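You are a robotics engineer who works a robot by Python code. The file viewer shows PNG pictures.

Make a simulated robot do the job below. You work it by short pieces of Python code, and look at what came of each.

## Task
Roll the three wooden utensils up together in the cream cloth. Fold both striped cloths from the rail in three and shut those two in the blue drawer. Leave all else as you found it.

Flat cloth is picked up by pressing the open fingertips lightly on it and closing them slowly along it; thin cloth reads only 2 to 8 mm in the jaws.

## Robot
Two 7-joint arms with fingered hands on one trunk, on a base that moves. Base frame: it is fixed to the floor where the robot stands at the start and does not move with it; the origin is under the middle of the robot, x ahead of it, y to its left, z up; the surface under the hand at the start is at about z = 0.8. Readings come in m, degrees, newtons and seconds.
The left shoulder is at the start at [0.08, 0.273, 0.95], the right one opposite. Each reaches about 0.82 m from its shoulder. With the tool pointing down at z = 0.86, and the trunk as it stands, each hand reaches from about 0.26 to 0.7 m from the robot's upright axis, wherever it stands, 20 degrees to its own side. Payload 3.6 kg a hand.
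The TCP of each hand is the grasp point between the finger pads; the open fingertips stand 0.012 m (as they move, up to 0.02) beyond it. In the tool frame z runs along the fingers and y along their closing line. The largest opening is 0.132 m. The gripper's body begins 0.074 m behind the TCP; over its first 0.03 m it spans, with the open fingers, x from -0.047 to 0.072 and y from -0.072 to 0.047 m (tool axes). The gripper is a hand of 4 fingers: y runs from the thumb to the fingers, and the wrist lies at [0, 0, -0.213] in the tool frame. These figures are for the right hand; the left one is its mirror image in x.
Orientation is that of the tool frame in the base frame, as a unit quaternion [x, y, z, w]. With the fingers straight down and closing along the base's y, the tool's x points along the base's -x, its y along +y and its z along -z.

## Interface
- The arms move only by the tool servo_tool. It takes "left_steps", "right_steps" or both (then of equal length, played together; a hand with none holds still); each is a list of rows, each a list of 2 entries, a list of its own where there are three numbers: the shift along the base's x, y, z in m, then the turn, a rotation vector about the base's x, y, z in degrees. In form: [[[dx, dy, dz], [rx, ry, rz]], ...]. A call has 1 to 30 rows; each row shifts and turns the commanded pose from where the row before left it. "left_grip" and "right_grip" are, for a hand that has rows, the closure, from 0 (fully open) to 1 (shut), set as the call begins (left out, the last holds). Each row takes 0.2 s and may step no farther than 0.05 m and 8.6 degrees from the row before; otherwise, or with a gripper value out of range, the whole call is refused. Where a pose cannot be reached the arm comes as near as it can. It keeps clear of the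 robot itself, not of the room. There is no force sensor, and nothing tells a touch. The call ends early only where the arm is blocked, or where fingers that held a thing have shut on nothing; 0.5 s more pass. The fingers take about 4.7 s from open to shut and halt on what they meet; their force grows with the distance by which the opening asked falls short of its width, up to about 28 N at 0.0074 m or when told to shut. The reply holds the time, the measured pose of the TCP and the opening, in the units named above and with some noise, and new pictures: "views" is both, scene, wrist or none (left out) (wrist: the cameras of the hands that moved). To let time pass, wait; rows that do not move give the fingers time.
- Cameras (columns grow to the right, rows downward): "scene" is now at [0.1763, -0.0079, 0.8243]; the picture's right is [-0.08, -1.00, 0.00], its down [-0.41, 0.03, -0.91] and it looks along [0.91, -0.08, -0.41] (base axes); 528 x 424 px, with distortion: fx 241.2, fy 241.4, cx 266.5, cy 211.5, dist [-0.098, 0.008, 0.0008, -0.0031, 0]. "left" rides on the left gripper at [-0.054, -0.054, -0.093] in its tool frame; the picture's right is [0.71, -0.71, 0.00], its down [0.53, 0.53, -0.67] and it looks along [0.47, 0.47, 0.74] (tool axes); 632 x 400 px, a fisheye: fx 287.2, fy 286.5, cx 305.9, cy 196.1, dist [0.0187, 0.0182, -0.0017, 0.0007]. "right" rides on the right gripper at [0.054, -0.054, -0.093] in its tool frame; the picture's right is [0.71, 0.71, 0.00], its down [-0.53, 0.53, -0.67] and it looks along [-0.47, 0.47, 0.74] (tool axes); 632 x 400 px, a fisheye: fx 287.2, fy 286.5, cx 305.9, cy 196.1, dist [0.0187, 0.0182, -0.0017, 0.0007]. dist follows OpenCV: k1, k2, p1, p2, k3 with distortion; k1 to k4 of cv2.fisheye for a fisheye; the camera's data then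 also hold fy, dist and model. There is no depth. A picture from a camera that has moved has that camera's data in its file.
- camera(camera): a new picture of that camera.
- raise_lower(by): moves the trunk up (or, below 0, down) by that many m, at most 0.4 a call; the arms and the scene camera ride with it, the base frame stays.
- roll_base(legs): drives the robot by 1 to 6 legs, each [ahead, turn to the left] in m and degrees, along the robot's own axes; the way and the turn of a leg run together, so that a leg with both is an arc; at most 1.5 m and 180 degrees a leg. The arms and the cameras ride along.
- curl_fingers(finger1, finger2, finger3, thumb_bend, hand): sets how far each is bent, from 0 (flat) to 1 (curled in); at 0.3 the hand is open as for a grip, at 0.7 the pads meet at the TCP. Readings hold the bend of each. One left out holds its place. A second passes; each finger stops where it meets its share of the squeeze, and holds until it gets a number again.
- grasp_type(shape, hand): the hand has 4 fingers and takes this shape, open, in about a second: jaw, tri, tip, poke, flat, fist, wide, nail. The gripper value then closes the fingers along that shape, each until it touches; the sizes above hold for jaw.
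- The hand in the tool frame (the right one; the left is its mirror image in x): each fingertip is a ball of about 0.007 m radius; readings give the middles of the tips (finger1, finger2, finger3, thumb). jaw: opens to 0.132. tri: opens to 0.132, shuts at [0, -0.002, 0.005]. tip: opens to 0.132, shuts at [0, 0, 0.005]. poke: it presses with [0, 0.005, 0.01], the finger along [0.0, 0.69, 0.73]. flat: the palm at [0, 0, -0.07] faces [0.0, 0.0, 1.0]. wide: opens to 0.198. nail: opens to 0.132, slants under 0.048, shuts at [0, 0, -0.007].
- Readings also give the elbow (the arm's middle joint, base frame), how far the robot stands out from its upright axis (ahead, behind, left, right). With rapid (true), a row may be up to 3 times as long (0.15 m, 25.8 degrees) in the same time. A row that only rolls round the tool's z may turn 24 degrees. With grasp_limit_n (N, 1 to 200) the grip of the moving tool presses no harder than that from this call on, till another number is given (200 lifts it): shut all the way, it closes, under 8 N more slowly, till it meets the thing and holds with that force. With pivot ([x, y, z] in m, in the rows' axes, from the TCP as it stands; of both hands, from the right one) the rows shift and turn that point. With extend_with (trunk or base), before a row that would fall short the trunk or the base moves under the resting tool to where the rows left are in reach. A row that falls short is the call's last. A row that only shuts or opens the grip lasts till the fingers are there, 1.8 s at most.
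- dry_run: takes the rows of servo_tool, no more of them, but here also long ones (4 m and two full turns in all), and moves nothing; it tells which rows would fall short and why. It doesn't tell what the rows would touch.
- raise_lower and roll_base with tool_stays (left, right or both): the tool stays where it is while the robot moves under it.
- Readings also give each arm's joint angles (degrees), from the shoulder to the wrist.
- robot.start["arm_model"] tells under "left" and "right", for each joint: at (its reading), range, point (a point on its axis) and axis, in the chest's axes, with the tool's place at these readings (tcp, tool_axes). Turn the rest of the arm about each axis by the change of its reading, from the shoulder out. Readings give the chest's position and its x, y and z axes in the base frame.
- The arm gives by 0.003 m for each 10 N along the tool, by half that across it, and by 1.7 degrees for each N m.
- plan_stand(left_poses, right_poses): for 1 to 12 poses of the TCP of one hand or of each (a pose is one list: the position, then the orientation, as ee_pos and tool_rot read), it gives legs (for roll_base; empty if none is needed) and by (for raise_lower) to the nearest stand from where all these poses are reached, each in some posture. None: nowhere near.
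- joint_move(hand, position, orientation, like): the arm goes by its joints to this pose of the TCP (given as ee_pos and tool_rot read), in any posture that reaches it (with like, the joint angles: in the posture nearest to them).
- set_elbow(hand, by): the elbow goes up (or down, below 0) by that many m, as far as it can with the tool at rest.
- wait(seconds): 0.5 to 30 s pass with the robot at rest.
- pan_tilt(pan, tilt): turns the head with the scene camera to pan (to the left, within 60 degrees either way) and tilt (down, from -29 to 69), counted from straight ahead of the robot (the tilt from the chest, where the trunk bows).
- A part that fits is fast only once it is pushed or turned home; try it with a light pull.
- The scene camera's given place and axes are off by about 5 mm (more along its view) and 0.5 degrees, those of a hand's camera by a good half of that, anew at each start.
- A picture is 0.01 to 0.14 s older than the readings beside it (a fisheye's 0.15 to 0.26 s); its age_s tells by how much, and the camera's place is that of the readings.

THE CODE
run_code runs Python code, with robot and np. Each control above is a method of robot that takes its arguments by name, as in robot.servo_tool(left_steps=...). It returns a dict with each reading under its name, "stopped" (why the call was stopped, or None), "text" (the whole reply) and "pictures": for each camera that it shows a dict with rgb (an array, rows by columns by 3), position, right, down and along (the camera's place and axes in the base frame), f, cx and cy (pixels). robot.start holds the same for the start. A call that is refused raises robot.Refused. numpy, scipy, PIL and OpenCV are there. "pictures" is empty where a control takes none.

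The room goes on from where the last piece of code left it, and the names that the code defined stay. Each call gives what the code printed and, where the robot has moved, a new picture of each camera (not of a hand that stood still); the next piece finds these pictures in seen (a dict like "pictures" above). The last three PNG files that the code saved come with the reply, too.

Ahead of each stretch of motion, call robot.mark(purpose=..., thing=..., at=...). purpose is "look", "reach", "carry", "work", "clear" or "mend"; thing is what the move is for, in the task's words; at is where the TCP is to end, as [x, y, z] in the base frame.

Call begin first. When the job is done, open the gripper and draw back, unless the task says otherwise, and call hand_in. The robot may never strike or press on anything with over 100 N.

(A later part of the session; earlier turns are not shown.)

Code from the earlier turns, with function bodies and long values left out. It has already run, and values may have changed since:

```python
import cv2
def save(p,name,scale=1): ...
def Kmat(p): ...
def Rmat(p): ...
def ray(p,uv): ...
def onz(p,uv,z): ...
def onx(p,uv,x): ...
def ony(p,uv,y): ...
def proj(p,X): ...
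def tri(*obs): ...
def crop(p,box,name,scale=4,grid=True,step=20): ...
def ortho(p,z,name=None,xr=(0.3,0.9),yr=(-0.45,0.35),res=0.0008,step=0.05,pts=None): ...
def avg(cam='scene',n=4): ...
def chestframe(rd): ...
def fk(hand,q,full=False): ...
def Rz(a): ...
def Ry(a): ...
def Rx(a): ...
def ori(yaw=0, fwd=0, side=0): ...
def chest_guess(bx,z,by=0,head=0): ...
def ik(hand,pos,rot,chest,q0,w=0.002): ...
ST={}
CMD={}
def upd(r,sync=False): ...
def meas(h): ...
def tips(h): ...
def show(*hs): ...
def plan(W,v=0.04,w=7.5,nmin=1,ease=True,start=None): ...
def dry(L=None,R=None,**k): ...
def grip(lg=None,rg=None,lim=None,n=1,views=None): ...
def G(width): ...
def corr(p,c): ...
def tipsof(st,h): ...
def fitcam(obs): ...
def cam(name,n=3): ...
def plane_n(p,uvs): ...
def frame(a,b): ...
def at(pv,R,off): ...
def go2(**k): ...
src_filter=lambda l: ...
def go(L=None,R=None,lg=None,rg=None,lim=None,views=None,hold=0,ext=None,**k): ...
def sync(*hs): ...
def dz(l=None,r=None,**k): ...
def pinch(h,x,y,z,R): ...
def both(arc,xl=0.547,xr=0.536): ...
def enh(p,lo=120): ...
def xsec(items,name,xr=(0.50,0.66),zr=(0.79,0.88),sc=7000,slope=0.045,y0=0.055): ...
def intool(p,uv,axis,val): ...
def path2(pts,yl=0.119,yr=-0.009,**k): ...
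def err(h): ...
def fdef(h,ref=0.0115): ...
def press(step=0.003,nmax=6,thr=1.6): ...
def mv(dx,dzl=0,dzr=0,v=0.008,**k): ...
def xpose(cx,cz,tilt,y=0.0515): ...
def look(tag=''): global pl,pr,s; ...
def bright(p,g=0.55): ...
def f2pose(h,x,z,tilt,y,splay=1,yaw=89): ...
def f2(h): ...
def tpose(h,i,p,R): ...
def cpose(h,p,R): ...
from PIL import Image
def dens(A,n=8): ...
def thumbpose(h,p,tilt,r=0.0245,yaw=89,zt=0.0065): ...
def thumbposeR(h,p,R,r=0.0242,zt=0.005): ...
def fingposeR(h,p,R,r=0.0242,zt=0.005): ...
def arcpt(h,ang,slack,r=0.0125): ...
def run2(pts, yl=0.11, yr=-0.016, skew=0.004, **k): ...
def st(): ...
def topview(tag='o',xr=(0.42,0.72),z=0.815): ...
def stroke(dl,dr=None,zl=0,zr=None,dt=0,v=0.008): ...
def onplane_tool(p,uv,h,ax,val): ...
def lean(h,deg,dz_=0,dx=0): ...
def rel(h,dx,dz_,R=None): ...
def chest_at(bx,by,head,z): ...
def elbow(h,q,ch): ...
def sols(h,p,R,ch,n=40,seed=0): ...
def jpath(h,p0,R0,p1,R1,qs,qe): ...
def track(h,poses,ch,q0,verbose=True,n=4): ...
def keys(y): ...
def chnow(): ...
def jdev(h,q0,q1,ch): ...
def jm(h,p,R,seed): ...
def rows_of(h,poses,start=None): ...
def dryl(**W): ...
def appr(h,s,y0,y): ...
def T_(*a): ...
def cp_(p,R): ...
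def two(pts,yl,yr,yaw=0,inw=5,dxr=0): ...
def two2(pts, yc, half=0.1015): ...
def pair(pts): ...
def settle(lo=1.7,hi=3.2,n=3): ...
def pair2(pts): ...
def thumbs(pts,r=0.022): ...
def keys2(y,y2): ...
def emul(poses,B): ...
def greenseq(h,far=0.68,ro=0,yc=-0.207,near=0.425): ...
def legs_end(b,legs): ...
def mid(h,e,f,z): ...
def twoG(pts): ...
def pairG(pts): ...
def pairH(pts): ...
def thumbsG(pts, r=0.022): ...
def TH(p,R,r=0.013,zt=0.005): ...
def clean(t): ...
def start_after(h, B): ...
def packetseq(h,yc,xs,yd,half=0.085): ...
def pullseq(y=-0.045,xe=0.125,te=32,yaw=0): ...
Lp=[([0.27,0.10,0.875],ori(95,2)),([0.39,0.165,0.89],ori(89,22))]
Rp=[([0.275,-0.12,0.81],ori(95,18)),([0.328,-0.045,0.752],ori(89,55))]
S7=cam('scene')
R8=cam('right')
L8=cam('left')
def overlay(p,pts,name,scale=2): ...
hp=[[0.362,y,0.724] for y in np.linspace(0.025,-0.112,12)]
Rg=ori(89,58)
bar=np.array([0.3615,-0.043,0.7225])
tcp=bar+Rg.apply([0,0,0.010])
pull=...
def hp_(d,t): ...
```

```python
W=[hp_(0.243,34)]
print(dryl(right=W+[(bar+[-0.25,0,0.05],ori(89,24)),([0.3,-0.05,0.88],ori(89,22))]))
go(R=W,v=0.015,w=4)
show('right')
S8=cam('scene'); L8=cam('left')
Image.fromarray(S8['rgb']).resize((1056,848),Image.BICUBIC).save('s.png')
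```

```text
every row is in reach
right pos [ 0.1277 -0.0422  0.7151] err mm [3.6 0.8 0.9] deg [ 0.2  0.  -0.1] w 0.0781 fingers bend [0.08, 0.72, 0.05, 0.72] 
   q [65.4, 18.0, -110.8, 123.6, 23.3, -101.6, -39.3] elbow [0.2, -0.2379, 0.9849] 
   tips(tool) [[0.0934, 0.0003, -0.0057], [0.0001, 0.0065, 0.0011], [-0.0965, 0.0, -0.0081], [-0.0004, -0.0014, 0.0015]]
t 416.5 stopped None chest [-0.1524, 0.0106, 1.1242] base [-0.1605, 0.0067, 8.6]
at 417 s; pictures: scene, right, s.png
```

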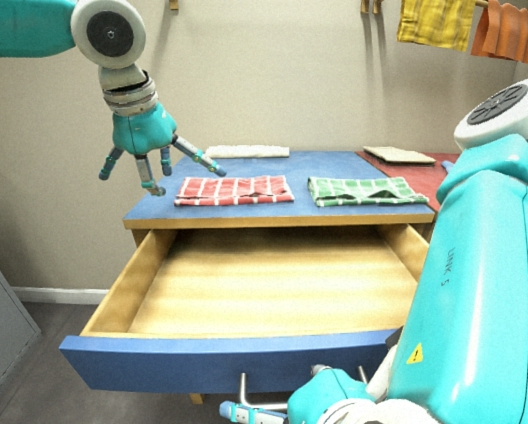

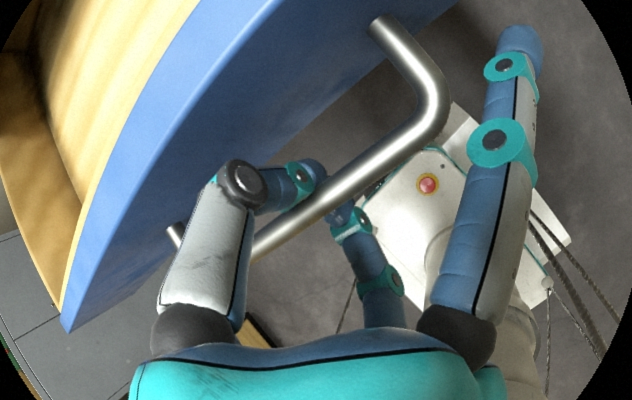

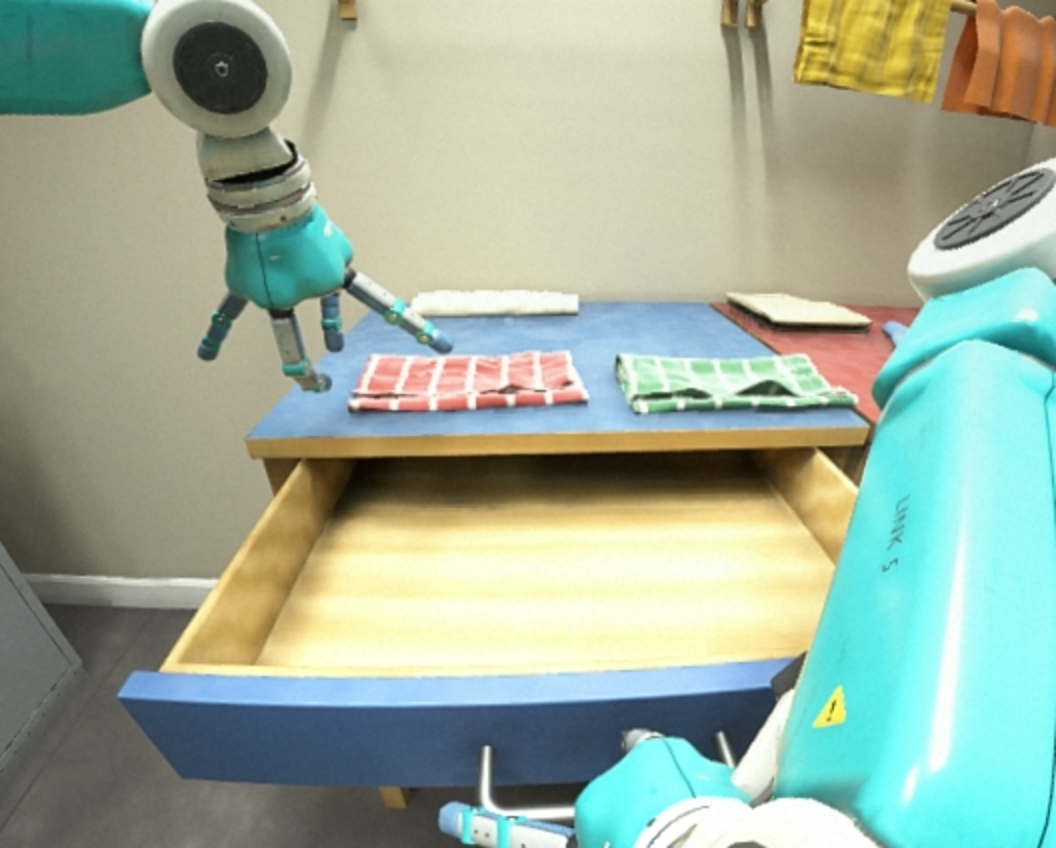

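```python
Image.fromarray(crop(L8,(0,0,632,400),None,2,step=40)).save('a.png')
crop(S8,(50,200,260,400),'b.png',5,step=20)
crop(S8,(290,160,450,350),'c.png',5,step=20)
```

```text
at 417 s; pictures: a.png, b.png, c.png
```

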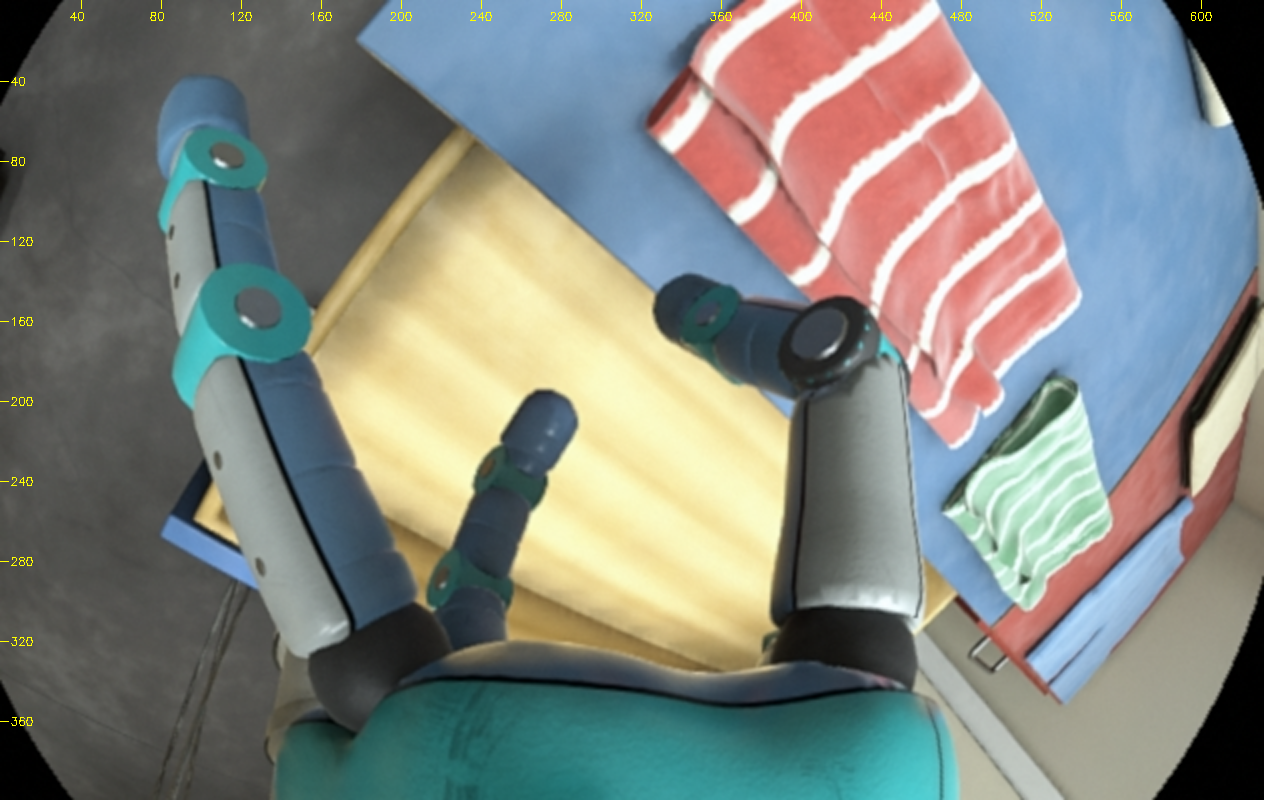

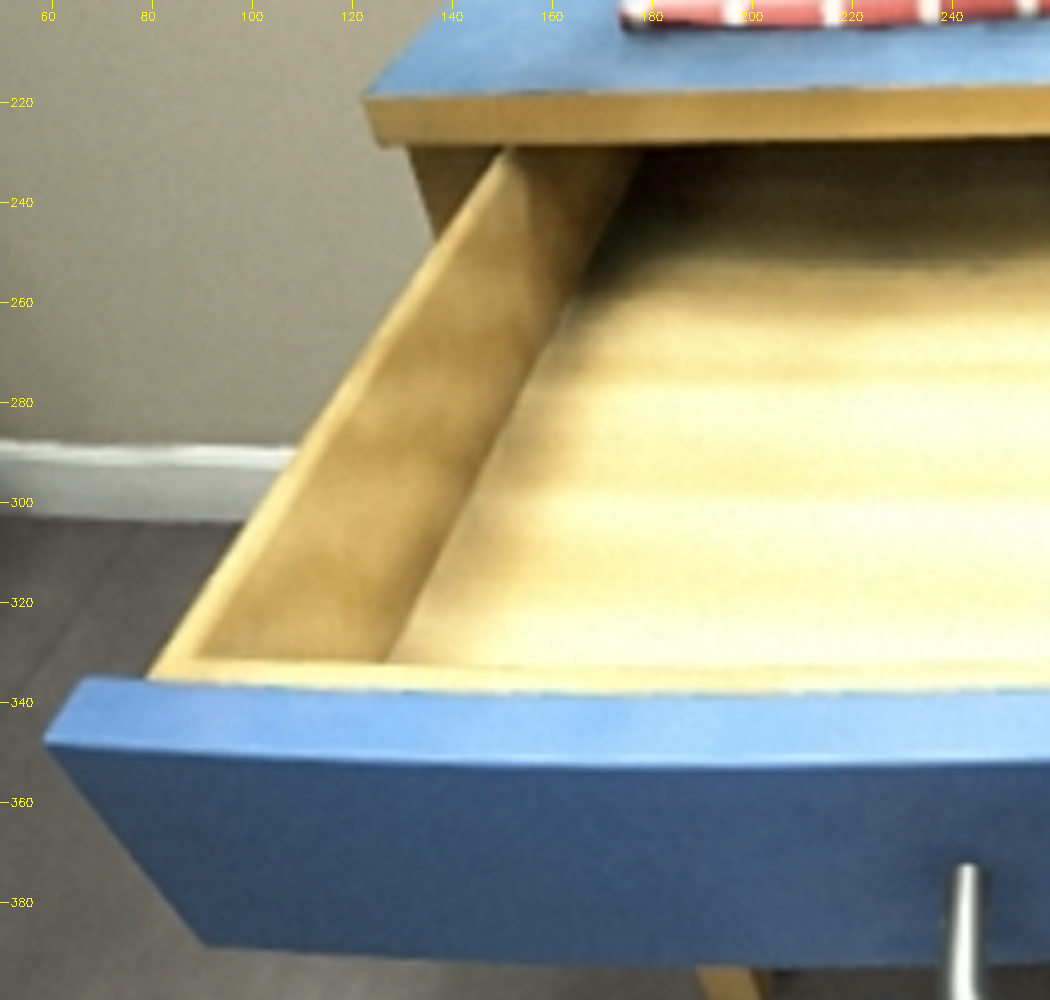

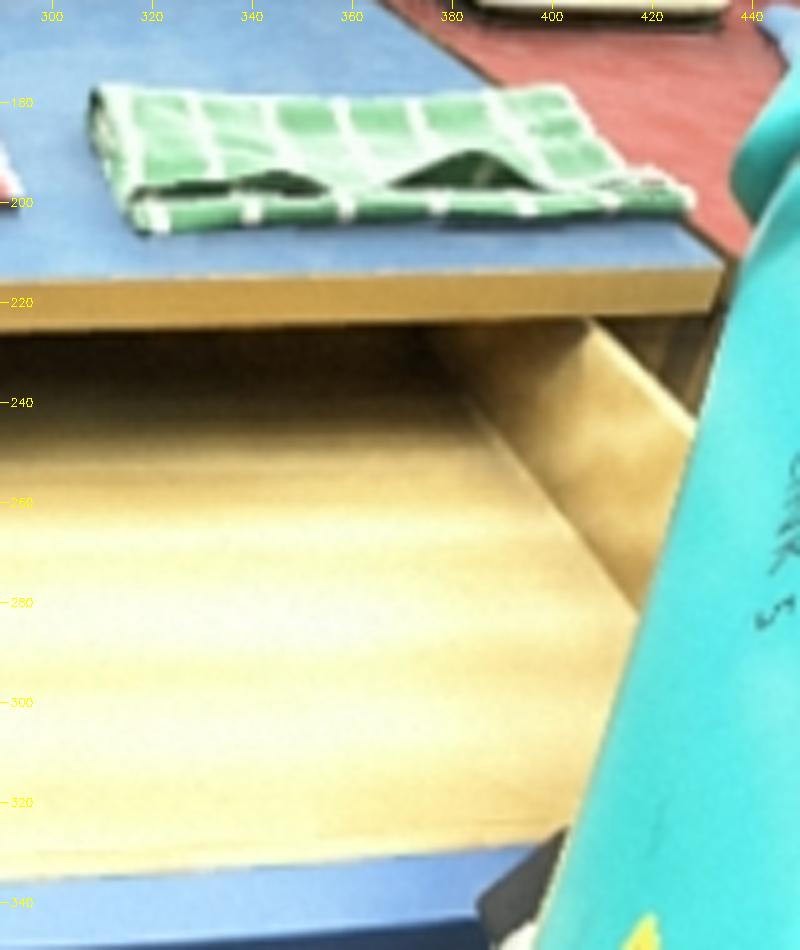

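```python
print('front panel top-left outer',T_((S8,(58.5,347.5)),(L8,(81,267))))
print('box outer corner',T_((S8,(79,335.5)),(L8,(96,259))))
print('table corner',T_((S8,(122,219)),(L8,(178,19))),onz(S8,(122,219),0.8015),onz(L8,(178,19),0.8015),onz(L8,(395,208),0.8015),onz(S8,(434,213),0.8015))
for z in (0.755,0.76,0.765):
    print(z,'Lwall top inner',onz(S8,[(89,331),(152,230)],z).round(3).tolist(),'R',onz(S8,[(407,224),(428,247)],z).round(3).tolist(),'Lcam',onz(L8,[(237,69),(160,170)],z).round(3).tolist())
for z in (0.665,0.67,0.675,0.68,0.685):
    print(z,'L floor',onz(S8,[(127,331),(160,268)],z).round(3).tolist(),'R',onz(S8,[(385,243),(417,282)],z).round(3).tolist(),'front floor line',onz(L8,[(195,253),(300,313),(360,333)],z).round(3).tolist())
ortho(L8,0.812,'a.png',xr=(0.36,0.62),yr=(-0.4,0.27),res=0.0006,step=0.02)
ortho(S8,0.812,'b.png',xr=(0.36,0.62),yr=(-0.4,0.27),res=0.0006,step=0.02)
```

```text
front panel top-left outer (array([0.1681, 0.2433, 0.7685]), array([0.0022, 0.0022]))
box outer corner (array([0.1872, 0.2315, 0.7652]), array([0.0008, 0.0008]))
table corner (array([0.4157, 0.2709, 0.7985]), array([0.0003, 0.0003])) [0.4102 0.2678 0.8015] [0.4157 0.2699 0.8015] [0.4121 0.0402 0.8015] [ 0.3991 -0.3517  0.8015]
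0.755 Lwall top inner [[0.201, 0.231, 0.755], [0.443, 0.231, 0.755]] R [[0.435, -0.325, 0.755], [0.349, -0.319, 0.755]] Lcam [[0.415, 0.217, 0.755], [0.306, 0.219, 0.755]]
0.76 Lwall top inner [[0.198, 0.227, 0.76], [0.435, 0.227, 0.76]] R [[0.427, -0.318, 0.76], [0.342, -0.312, 0.76]] Lcam [[0.415, 0.217, 0.76], [0.308, 0.219, 0.76]]
0.765 Lwall top inner [[0.194, 0.223, 0.765], [0.427, 0.223, 0.765]] R [[0.419, -0.312, 0.765], [0.336, -0.306, 0.765]] Lcam [[0.414, 0.217, 0.765], [0.31, 0.219, 0.765]]
0.665 L floor [[0.266, 0.236, 0.665], [0.426, 0.229, 0.665]] R [[0.489, -0.321, 0.665], [0.346, -0.324, 0.665]] front floor line [[0.19, 0.118, 0.665], [0.173, -0.097, 0.665], [0.18, -0.263, 0.665]]
0.67 L floor [[0.263, 0.232, 0.67], [0.421, 0.226, 0.67]] R [[0.482, -0.317, 0.67], [0.341, -0.319, 0.67]] front floor line [[0.194, 0.12, 0.67], [0.177, -0.092, 0.67], [0.183, -0.256, 0.67]]
0.675 L floor [[0.259, 0.229, 0.675], [0.415, 0.223, 0.675]] R [[0.476, -0.312, 0.675], [0.337, -0.315, 0.675]] front floor line [[0.197, 0.121, 0.675], [0.18, -0.087, 0.675], [0.187, -0.248, 0.675]]
0.68 L floor [[0.256, 0.226, 0.68], [0.409, 0.22, 0.68]] R [[0.469, -0.307, 0.68], [0.332, -0.31, 0.68]] front floor line [[0.2, 0.123, 0.68], [0.184, -0.083, 0.68], [0.19, -0.241, 0.68]]
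0.685 L floor [[0.252, 0.223, 0.685], [0.403, 0.217, 0.685]] R [[0.462, -0.303, 0.685], [0.327, -0.305, 0.685]] front floor line [[0.203, 0.124, 0.685], [0.187, -0.078, 0.685], [0.193, -0.234, 0.685]]
at 417 s; pictures: a.png, b.png
```

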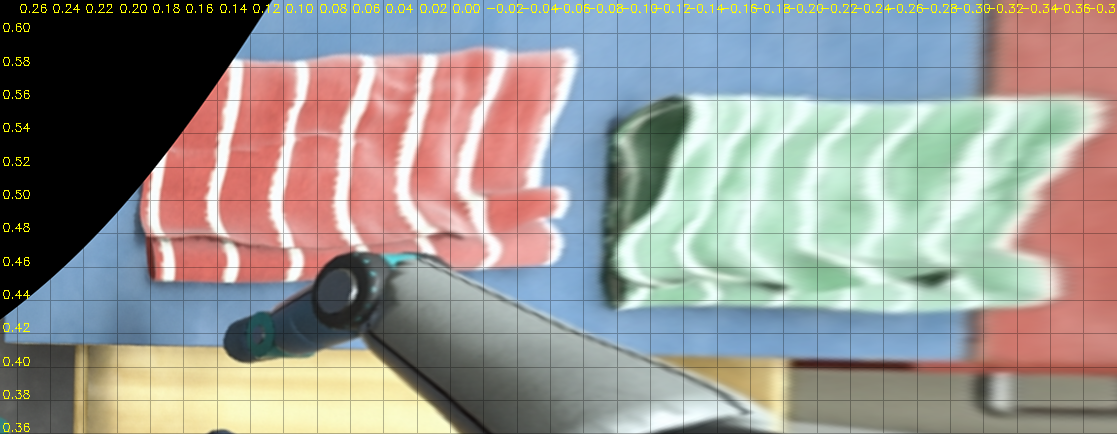

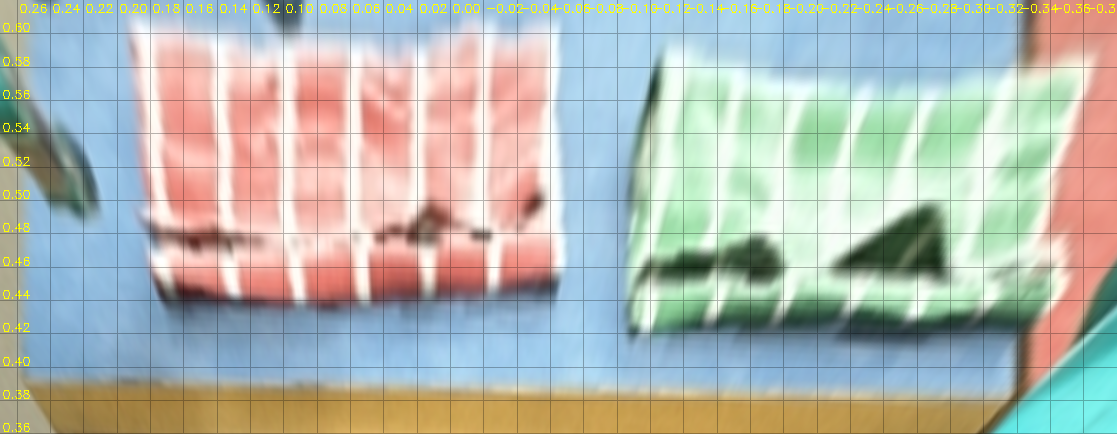

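```python
def TP(p,t,yaw=0,ro=0):
    R=Rz(yaw)*ori(89+ro,t); return (np.array(p,float)-R.apply([0,0,0.004]),R)
yl,yr=0.134,-0.016
exitR=[(CMD['right'][0]+[-0.012,0,0.03],ori(89,28)),(CMD['right'][0]+[-0.005,0,0.085],ori(89,20))]
Ls=[CMD['left'],CMD['left'],TP([0.497,yl,0.845],22),TP([0.497,yl,0.815],22),TP([0.47,yl,0.815],32),TP([0.416,yl,0.815],62),TP([0.36,yl+0.01,0.83],65),TP([0.32,yl+0.016,0.80],52),TP([0.34,yl+0.016,0.74],42),TP([0.32,yl+0.016,0.697],30),TP([0.32,yl+0.016,0.697],10),TP([0.31,yl,0.85],15)]
Rs=exitR+[TP([0.503,yr,0.845],13),TP([0.503,yr,0.81],13),TP([0.47,yr,0.81],30),TP([0.412,yr,0.81],62),TP([0.36,yr+0.01,0.83],65),TP([0.32,yr+0.016,0.80],52),TP([0.34,yr+0.016,0.74],42),TP([0.32,yr+0.016,0.692],30),TP([0.32,yr+0.016,0.692],10),TP([0.31,yr,0.85],15)]
print(clean(dryl(left=Ls)));print(clean(dryl(right=Rs)))
print(clean(dryl(left=Ls,right=Rs)))
for h,PP in(('left',Ls[2:]),('right',Rs)): track(h,PP,chnow(),ST[h+'_joint angles'])
```

```text
every row is in reach
every row is in reach
every row is in reach
   l [0.496 0.134 0.849] [  86.    3.  -73.   23.   74.  -62. -150.] 0.0 0.0 [0.15 0.24 1.09]
   l [0.496 0.134 0.819] [  87.   -3.  -87.   11.   90.  -56. -156.] 0.0012 0.3 [0.14 0.21 1.08]
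   l [0.468 0.134 0.818] [  88.   17.  -98.   58.   68.  -49. -115.] 0.0 0.0 [0.16 0.31 1.11]
   l [0.412 0.134 0.817] [  78.   25. -100.   89.    7.  -66.  -70.] 0.0 0.0 [0.14 0.37 1.06]
   l [0.356 0.144 0.832] [  77.   29. -102.  105.    1.  -78.  -66.] 0.0 0.0 [0.13 0.39 1.06]
   l [0.317 0.15  0.802] [  76.   32. -101.  110.   13.  -75.  -70.] 0.0 0.0 [0.13 0.41 1.07]
   l [0.337 0.15  0.743] [  75.   28. -101.   96.   23.  -63.  -76.] 0.0 0.0 [0.13 0.39 1.05]
   l [0.318 0.15  0.7  ] [  74.   25. -102.   89.   37.  -57.  -85.] 0.0 0.0 [0.13 0.38 1.04]
   l [0.319 0.15  0.701] [  76.   22.  -96.   74.   71.  -58. -114.] 0.0 0.0 [0.14 0.36 1.05]
   l [0.309 0.134 0.854] [  90.   32.  -90.   96.   75.  -69. -103.] 0.0 0.0 [0.14 0.39 1.15]
   r [ 0.112 -0.043  0.744] [  67.   20. -105.  130.   31. -102.  -41.] 0.0 0.0 [ 0.21 -0.25  1.  ]
   r [ 0.119 -0.043  0.799] [ 72.  27. -94. 135.  46. -99. -46.] 0.0 0.0 [ 0.22 -0.27  1.04]
   r [ 0.502 -0.016  0.849] [  84.   18.  -75.   39.   78.  -73. -132.] 0.0 0.0 [ 0.23 -0.2   1.1 ]
   r [ 0.502 -0.016  0.814] [  81.   15.  -76.   34.   77.  -70. -134.] 0.0 0.0 [ 0.23 -0.19  1.08]
   r [ 0.468 -0.016  0.813] [  78.   29.  -83.   73.   53.  -66. -100.] 0.0 0.0 [ 0.23 -0.26  1.08]
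   r [ 0.408 -0.016  0.812] [ 70.  29. -94.  97.   6. -85. -66.] 0.0 0.0 [ 0.22 -0.28  1.03]
   r [ 0.356 -0.006  0.832] [ 70.  27. -95. 106.   3. -97. -64.] 0.0 0.0 [ 0.22 -0.27  1.03]
   r [0.317 0.    0.802] [ 67.  26. -91. 109.  14. -96. -66.] 0.0 0.0 [ 0.22 -0.27  1.02]
   r [ 0.337 -0.     0.743] [ 64.  25. -90.  97.  21. -83. -71.] 0.0 0.0 [ 0.21 -0.27  1.  ]
   r [0.318 0.    0.695] [ 62.  24. -88.  91.  30. -76. -77.] 0.0 0.0 [ 0.2  -0.27  0.98]
   r [0.319 0.    0.696] [ 63.  24. -81.  80.  56. -73. -96.] 0.0 0.0 [ 0.21 -0.26  1.  ]
   r [ 0.309 -0.016  0.854] [ 74.  35. -73. 104.  63. -88. -87.] 0.0 0.0 [ 0.23 -0.3   1.08]
at 417 s; pictures: scene
```

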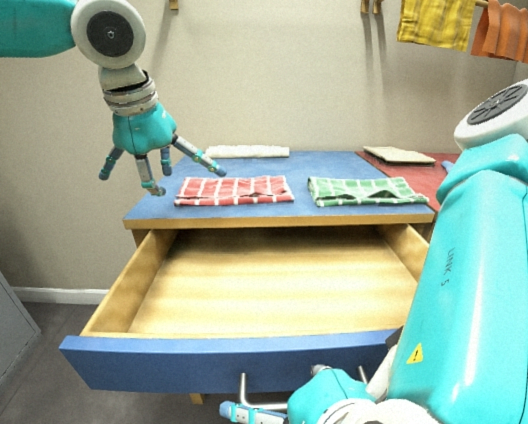

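```python
robot.mark(purpose='clear',thing='handle of the blue drawer',at=[0.119,-0.043,0.80])
upd(robot.curl_fingers(finger2=0.0,thumb_bend=0.62,hand='right'))
upd(robot.curl_fingers(finger1=0.52,finger2=0.0,finger3=0.52,thumb_bend=0.735,hand='left'))
show()
sync('right')
p0=CMD['right'][0]
go(R=[(p0+[-0.013,0,0.026],ori(89,29)),(p0+[-0.008,0,0.085],ori(89,20))],v=0.025)
robot.mark(purpose='reach',thing='folded red striped cloth',at=[0.497,0.06,0.815])
upd(robot.curl_fingers(finger1=0.52,finger3=0.52,thumb_bend=0.735,hand='right'))
Ls=[TP([0.42,0.15,0.88],24),TP([0.493,yl,0.85],26)]
Rs=[TP([0.22,-0.035,0.86],17),TP([0.499,yr,0.845],14)]
print(clean(dryl(left=Ls,right=Rs)))
go(L=Ls,R=Rs,v=0.04)
show()
S9=cam('scene'); L9=cam('left'); R9=cam('right')
a=ortho(L9,0.812,None,xr=(0.37,0.60),yr=(0.0,0.22),res=0.0004,step=0.02,pts=tips('left')); b=ortho(R9,0.806,None,xr=(0.37,0.60),yr=(-0.10,0.12),res=0.0004,step=0.02,pts=tips('right'))
Image.fromarray(np.hstack([a,b])).save('a.png')
crop(S9,(140,60,340,240),'b.png',5,step=20)
```

```text
left pos [0.3894 0.1651 0.8895] err mm [-0.6  0.1 -0.5] deg [ 0.1 -0.   0.2] w 0.0504 fingers bend [0.34, 0.41, 0.33, 0.73] 
   q [84.1, 32.6, -77.3, 84.4, 67.7, -73.2, -117.2] elbow [0.1391, 0.3961, 1.122] 
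   tips(tool) [[-0.0655, -0.0003, 0.0083], [0.0008, 0.0526, 0.0089], [0.0669, 0.0007, 0.0074], [-0.0008, -0.0012, 0.0029]]
right pos [ 0.1237 -0.0428  0.7144] err mm [-0.4  0.2  0.2] deg [0.2 0.3 0. ] w 0.0812 fingers bend [0.08, 0.25, 0.05, 0.62] 
   q [65.2, 17.8, -111.0, 123.9, 23.3, -101.7, -39.1] elbow [0.1989, -0.238, 0.9838] 
   tips(tool) [[0.0929, 0.0, -0.0062], [-0.0002, 0.0784, 0.0015], [-0.0965, 0.0, -0.0081], [-0.0001, -0.0202, 0.0047]]
t 419.2 stopped None chest [-0.1534, 0.0103, 1.1241] base [-0.1605, 0.0067, 8.6]
every row is in reach
left pos [0.4909 0.1337 0.8536] err mm [-0.3 -0.3  0. ] deg [-0.2  0.2 -0. ] w 0.021 fingers bend [0.52, 0.0, 0.52, 0.73] 
   q [84.6, 11.2, -76.0, 41.5, 68.5, -61.5, -137.9] elbow [0.1541, 0.2851, 1.0921] 
   tips(tool) [[-0.036, 0.0, 0.0048], [-0.0009, 0.1018, -0.0142], [0.0373, -0.0003, 0.0064], [-0.0008, -0.0012, 0.0029]]
right pos [ 0.4985 -0.0152  0.8485] err mm [ 0.5  0.8 -0.4] deg [0.1 0.1 0.2] w 0.0224 fingers bend [0.51, 0.02, 0.51, 0.72] 
   q [83.2, 20.0, -75.1, 43.7, 75.9, -73.1, -128.9] elbow [0.2341, -0.2078, 1.0971] 
   tips(tool) [[0.0372, 0.0009, 0.0061], [-0.0006, 0.098, -0.0113], [-0.0369, 0.0002, 0.006], [-0.0002, -0.0022, 0.0018]]
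t 425.9 stopped None chest [-0.1532, 0.0102, 1.1241] base [-0.1606, 0.0067, 8.6]
at 426 s; pictures: scene, right, left, a.png, b.png
```

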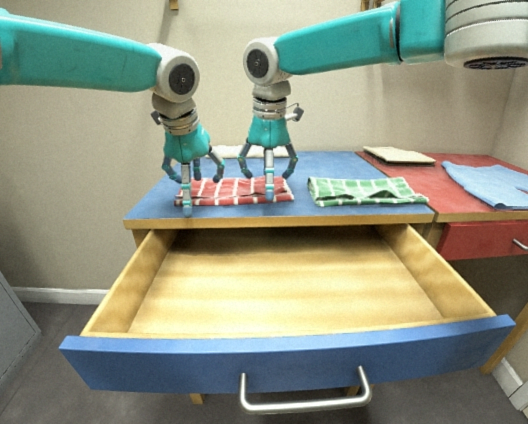

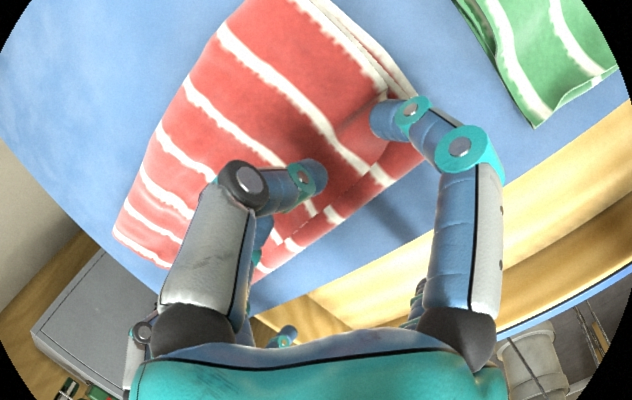

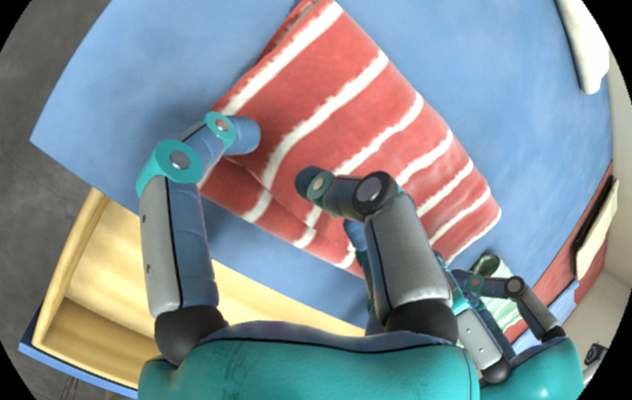

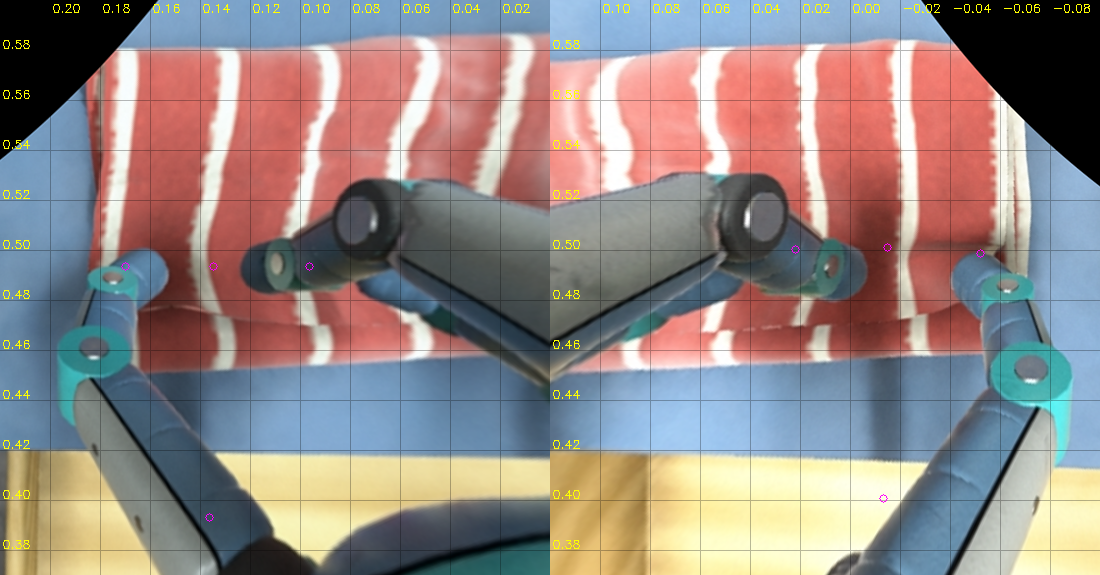

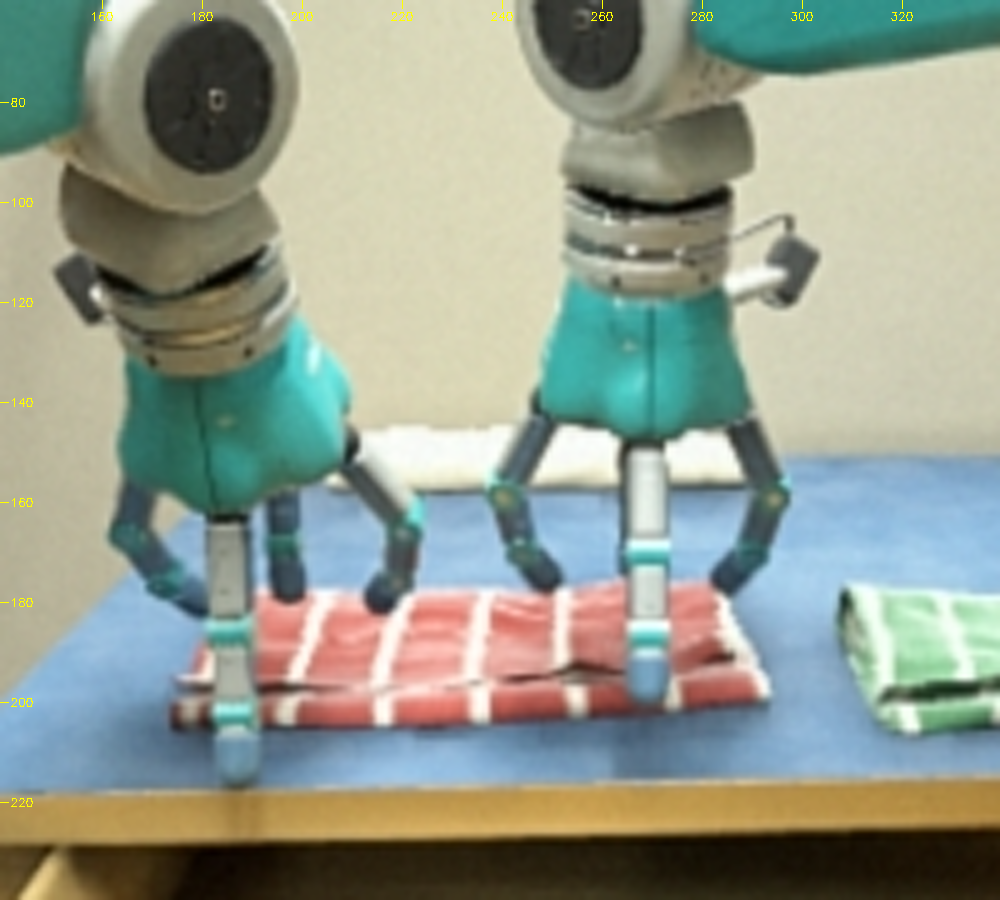

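```python
print('edge L',onz(L9,[(31,139),(213,260),(360,327)],0.8015).round(4).tolist(),'edge R',onz(R9,[(260,311),(425,236),(500,194)],0.7965).round(4).tolist())
Ls=[([0.4955,0.134,0.821],ori(89,26))]; Rs=[([0.4985,-0.018,0.8145],ori(89,14))]
print(clean(dryl(left=Ls,right=Rs)))
go(L=Ls,R=Rs,v=0.009)
show(); print(tips('left'),tips('right'))
```

```text
edge L [[0.4172, 0.267, 0.8015], [0.4126, 0.1288, 0.8015], [0.411, -0.0299, 0.8015]] edge R [[0.4155, 0.1497, 0.7965], [0.4053, -0.021, 0.7965], [0.4016, -0.0789, 0.7965]]
every row is in reach
left pos [0.4956 0.1344 0.8213] err mm [0.1 0.4 0.3] deg [-0.2  0.2 -0. ] w 0.021 fingers bend [0.52, 0.0, 0.52, 0.73] 
   q [82.4, 6.5, -75.8, 32.6, 68.2, -57.7, -142.1] elbow [0.149, 0.264, 1.073] 
   tips(tool) [[-0.036, 0.0, 0.0048], [-0.0009, 0.1018, -0.0142], [0.0373, -0.0003, 0.0064], [-0.0008, -0.0012, 0.0029]]
right pos [ 0.4989 -0.0168  0.8139] err mm [ 0.4  1.2 -0.6] deg [0.  0.  0.2] w 0.0213 fingers bend [0.52, 0.02, 0.51, 0.72] 
   q [80.4, 17.4, -75.5, 39.7, 74.4, -69.8, -130.4] elbow [0.229, -0.1998, 1.0778] 
   tips(tool) [[0.0364, -0.0004, 0.005], [-0.0006, 0.098, -0.0113], [-0.0369, 0.0002, 0.006], [-0.0002, -0.0022, 0.0018]]
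t 428.3 stopped None chest [-0.1532, 0.0104, 1.1241] base [-0.1605, 0.0067, 8.6]
[[0.4983 0.1704 0.8171]
 [0.3978 0.137  0.7897]
 [0.498  0.0971 0.8155]
 [0.498  0.1352 0.8192]] [[ 0.5    -0.0532  0.809 ]
 [ 0.4011 -0.0148  0.8012]
 [ 0.5007  0.0201  0.8082]
 [ 0.5015 -0.0166  0.8127]]
at 428 s; pictures: scene, right, left
```

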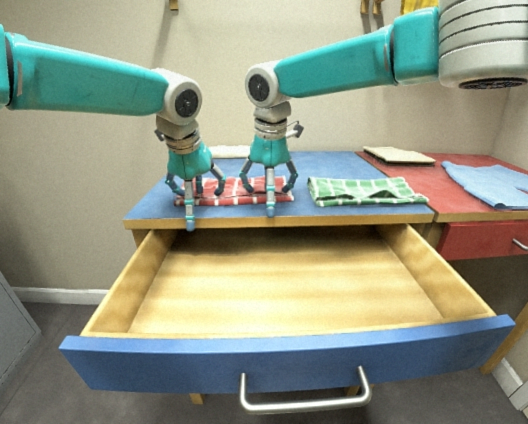

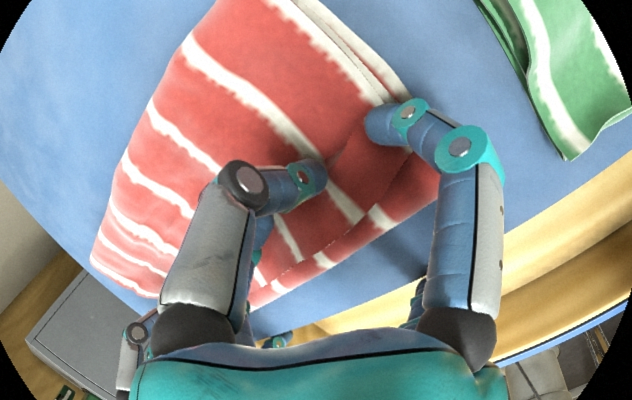

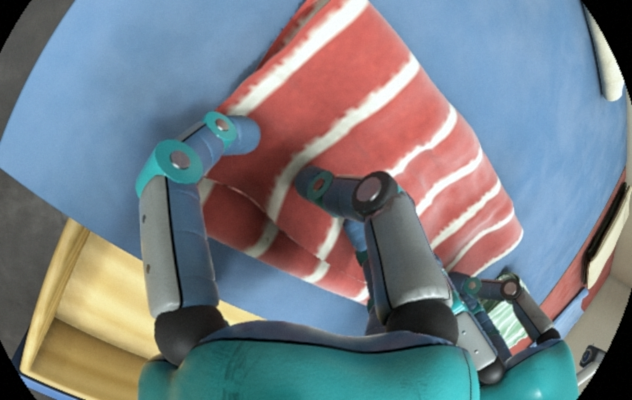

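```python
go(L=[([0.4955,0.134,0.817],ori(89,26))],R=[([0.4985,-0.018,0.8095],ori(89,10))],v=0.004)
print(err('left'),err('right'))
for i in range(3):
    dl=-0.002 if err('left')<1.8 else None; dr=-0.002 if err('right')<1.3 else None
    if dl is None and dr is None: break
    dz(dl,dr)
show(); print(tips('left'),tips('right'))
```

```text
1.8000000000000238 2.0000000000000018
left pos [0.4953 0.1342 0.8188] err mm [-0.2  0.2  1.8] deg [-0.3  0.1 -0.1] w 0.0213 fingers bend [0.52, 0.0, 0.52, 0.73] 
   q [82.2, 6.1, -75.8, 32.0, 68.1, -57.3, -142.4] elbow [0.149, 0.262, 1.072] 
   tips(tool) [[-0.036, 0.0, 0.0048], [-0.0009, 0.1018, -0.0142], [0.0373, -0.0003, 0.0064], [-0.0008, -0.0012, 0.0029]]
right pos [ 0.4996 -0.0174  0.8115] err mm [1.1 0.6 2. ] deg [-0.2 -0.1  0.1] w 0.0204 fingers bend [0.53, 0.02, 0.51, 0.73] 
   q [81.8, 11.4, -73.2, 25.6, 77.9, -71.8, -139.7] elbow [0.22, -0.1668, 1.078] 
   tips(tool) [[0.0352, 0.0003, 0.0054], [-0.0006, 0.098, -0.0113], [-0.0369, 0.0002, 0.006], [-0.0002, -0.0022, 0.0018]]
t 429.5 stopped None chest [-0.1537, 0.0103, 1.1242] base [-0.1605, 0.0067, 8.6]
[[0.498  0.1702 0.8146]
 [0.3976 0.1368 0.7871]
 [0.4977 0.0969 0.8131]
 [0.4977 0.135  0.8167]] [[ 0.4997 -0.0526  0.8061]
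 [ 0.4012 -0.0153  0.8054]
 [ 0.501   0.0195  0.8056]
 [ 0.5021 -0.0172  0.8101]]
at 429 s; pictures: scene, right
```

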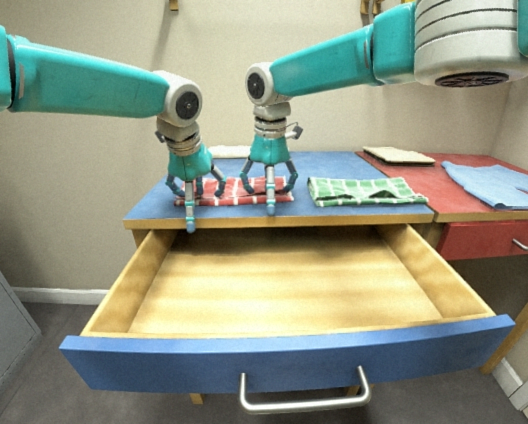

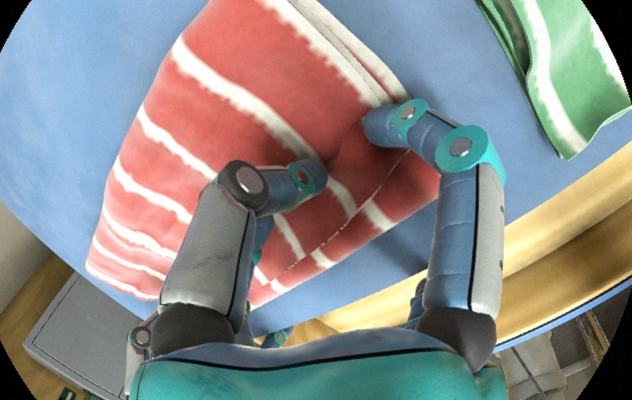

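```python
def SP(p,t,yaw=0,ro=0,ln=0):
    R=Rz(yaw)*ori(89+ro,t)*Ry(ln); return (np.array(p,float)-R.apply([0,0,0.0056]),R)
robot.mark(purpose='work',thing='folded red striped cloth',at=[0.41,0.062,0.812])
zl,zr=0.8115,0.8038
Ls=[SP([0.487,0.135,zl],30),SP([0.458,0.137,zl],44)]; Rs=[SP([0.488,-0.017,zr],15),SP([0.454,-0.015,zr],39)]
print(clean(dryl(left=Ls,right=Rs)))
go(L=Ls,R=Rs,v=0.008,w=5)
show(); print(tips('left'),tips('right'))
S9=cam('scene'); L9=cam('left'); R9=cam('right')
a=ortho(L9,0.812,None,xr=(0.37,0.60),yr=(0.0,0.22),res=0.0004,step=0.02,pts=tips('left')); b=ortho(R9,0.805,None,xr=(0.37,0.60),yr=(-0.10,0.12),res=0.0004,step=0.02,pts=tips('right'))
Image.fromarray(np.hstack([a,b])).save('a.png')
crop(S9,(140,100,340,260),'b.png',5,step=20)
```

```text
every row is in reach
left pos [0.4535 0.1371 0.8169] err mm [-0.6  0.1  1.4] deg [-0.1 -0.   0. ] w 0.021 fingers bend [0.52, 0.0, 0.52, 0.73] 
   q [77.7, 22.8, -86.9, 74.2, 35.9, -55.6, -100.0] elbow [0.141, 0.3571, 1.0657] 
   tips(tool) [[-0.036, 0.0, 0.0048], [-0.0009, 0.1018, -0.0142], [0.0365, -0.0004, 0.0055], [-0.0008, -0.0012, 0.0029]]
right pos [ 0.4514 -0.0136  0.8116] err mm [0.9 1.4 3.4] deg [-0.5 -0.3 -0. ] w 0.0202 fingers bend [0.53, 0.02, 0.52, 0.73] 
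   q [78.7, 30.0, -89.8, 83.1, 40.8, -67.6, -84.3] elbow [0.2351, -0.27, 1.082] 
   tips(tool) [[0.0352, 0.0003, 0.0054], [-0.0006, 0.098, -0.0113], [-0.0369, 0.0002, 0.006], [-0.0002, -0.0022, 0.0018]]
t 431.5 stopped None chest [-0.1538, 0.0102, 1.1242] base [-0.1605, 0.0067, 8.6]
[[0.4573 0.1731 0.8138]
 [0.3705 0.1397 0.7564]
 [0.4572 0.1006 0.8128]
 [0.4564 0.1379 0.8157]] [[ 0.4541 -0.0488  0.8072]
 [ 0.3685 -0.0117  0.7582]
 [ 0.4556  0.0233  0.8069]
 [ 0.4542 -0.0134  0.8116]]
at 432 s; pictures: scene, right, left, a.png, b.png
```

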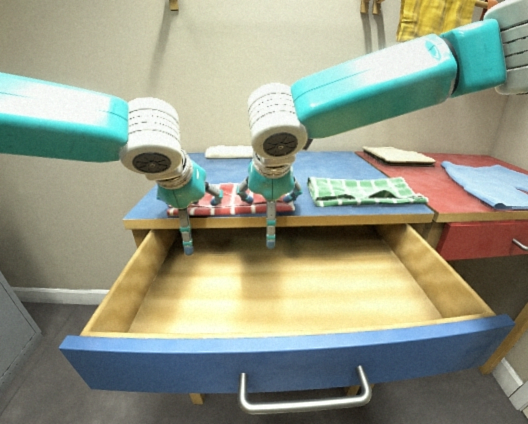

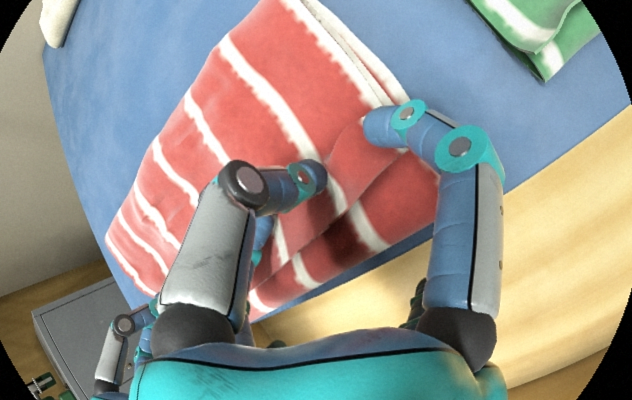

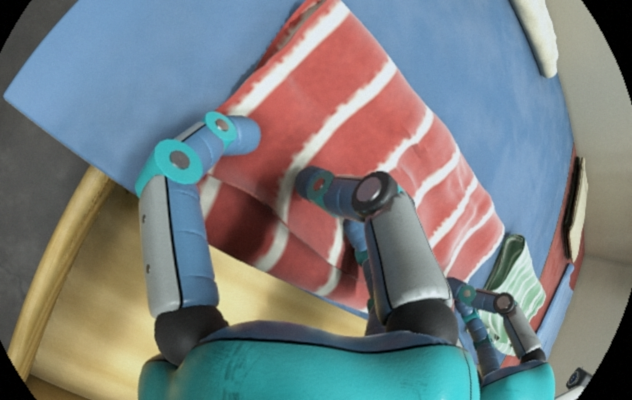

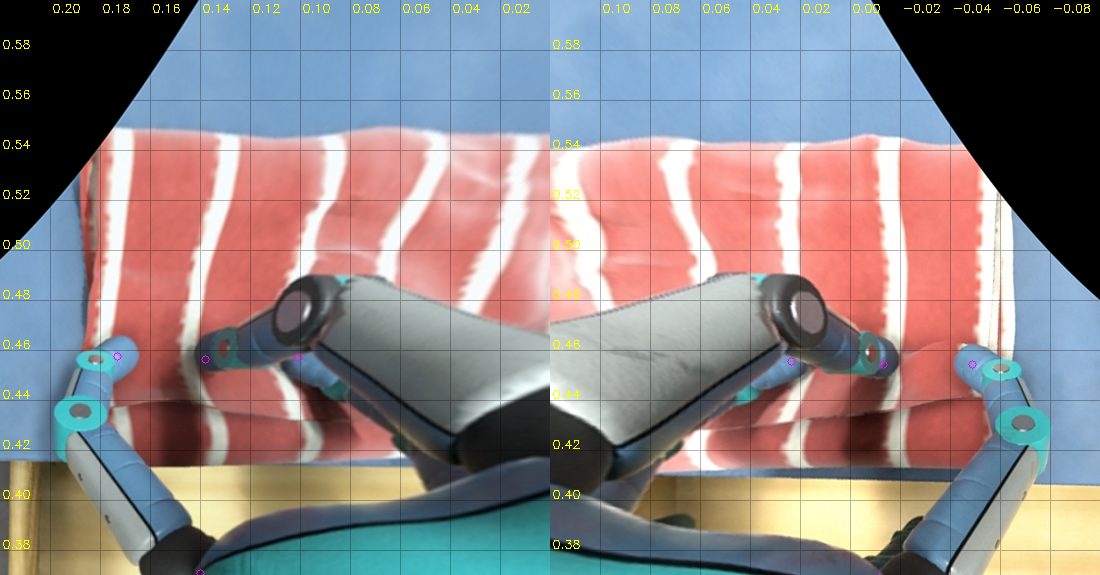

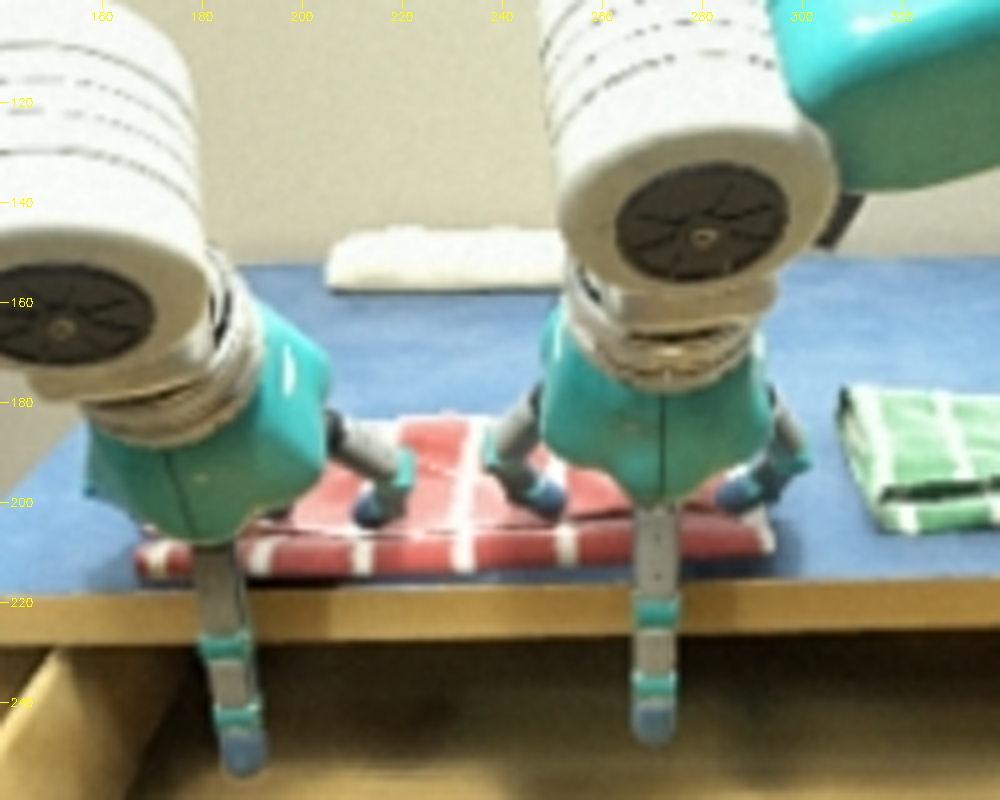

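```python
zl,zr=0.8110,0.8045
Ls=[SP([0.418,0.140,zl],62)]; Rs=[SP([0.411,-0.012,zr],62)]
print(clean(dryl(left=Ls,right=Rs)))
go(L=Ls,R=Rs,v=0.009,w=5)
show(); print(tips('left'),tips('right'))
S9=cam('scene'); L9=cam('left'); R9=cam('right')
Image.fromarray(np.hstack([crop(L9,(130,60,430,360),None,2),crop(R9,(200,60,500,360),None,2)])).save('a.png')
crop(S9,(130,140,340,290),'b.png',5,step=20)
```

```text
every row is in reach
left pos [0.4128 0.1397 0.8155] err mm [-0.3 -0.3  1.9] deg [-0.3 -0.2 -0.2] w 0.021 fingers bend [0.52, 0.0, 0.52, 0.73] 
   q [69.5, 26.5, -90.2, 90.2, 2.3, -65.8, -79.2] elbow [0.12, 0.388, 1.028] 
   tips(tool) [[-0.036, 0.0, 0.0048], [-0.0009, 0.1018, -0.0142], [0.0374, -0.0004, 0.0063], [-0.0008, -0.0012, 0.0029]]
right pos [ 0.4081 -0.0113  0.8105] err mm [2.  0.7 3.4] deg [-0.5 -0.3 -0.2] w 0.0202 fingers bend [0.53, 0.02, 0.52, 0.73] 
   q [73.8, 27.0, -98.4, 95.7, 9.2, -84.9, -62.4] elbow [0.227, -0.2649, 1.047] 
   tips(tool) [[0.0352, 0.0003, 0.0054], [-0.0006, 0.098, -0.0113], [-0.0369, 0.0002, 0.006], [-0.0002, -0.0022, 0.0018]]
t 434.1 stopped None chest [-0.1537, 0.0103, 1.1242] base [-0.1605, 0.0067, 8.6]
[[0.4175 0.1757 0.8136]
 [0.3527 0.1422 0.7321]
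 [0.4181 0.1023 0.8125]
 [0.4159 0.1405 0.8152]] [[ 0.4123 -0.0465  0.8075]
 [ 0.3526 -0.0094  0.729 ]
 [ 0.4138  0.0256  0.8078]
 [ 0.4107 -0.0111  0.8116]]
at 434 s; pictures: scene, right, left, a.png, b.png
```

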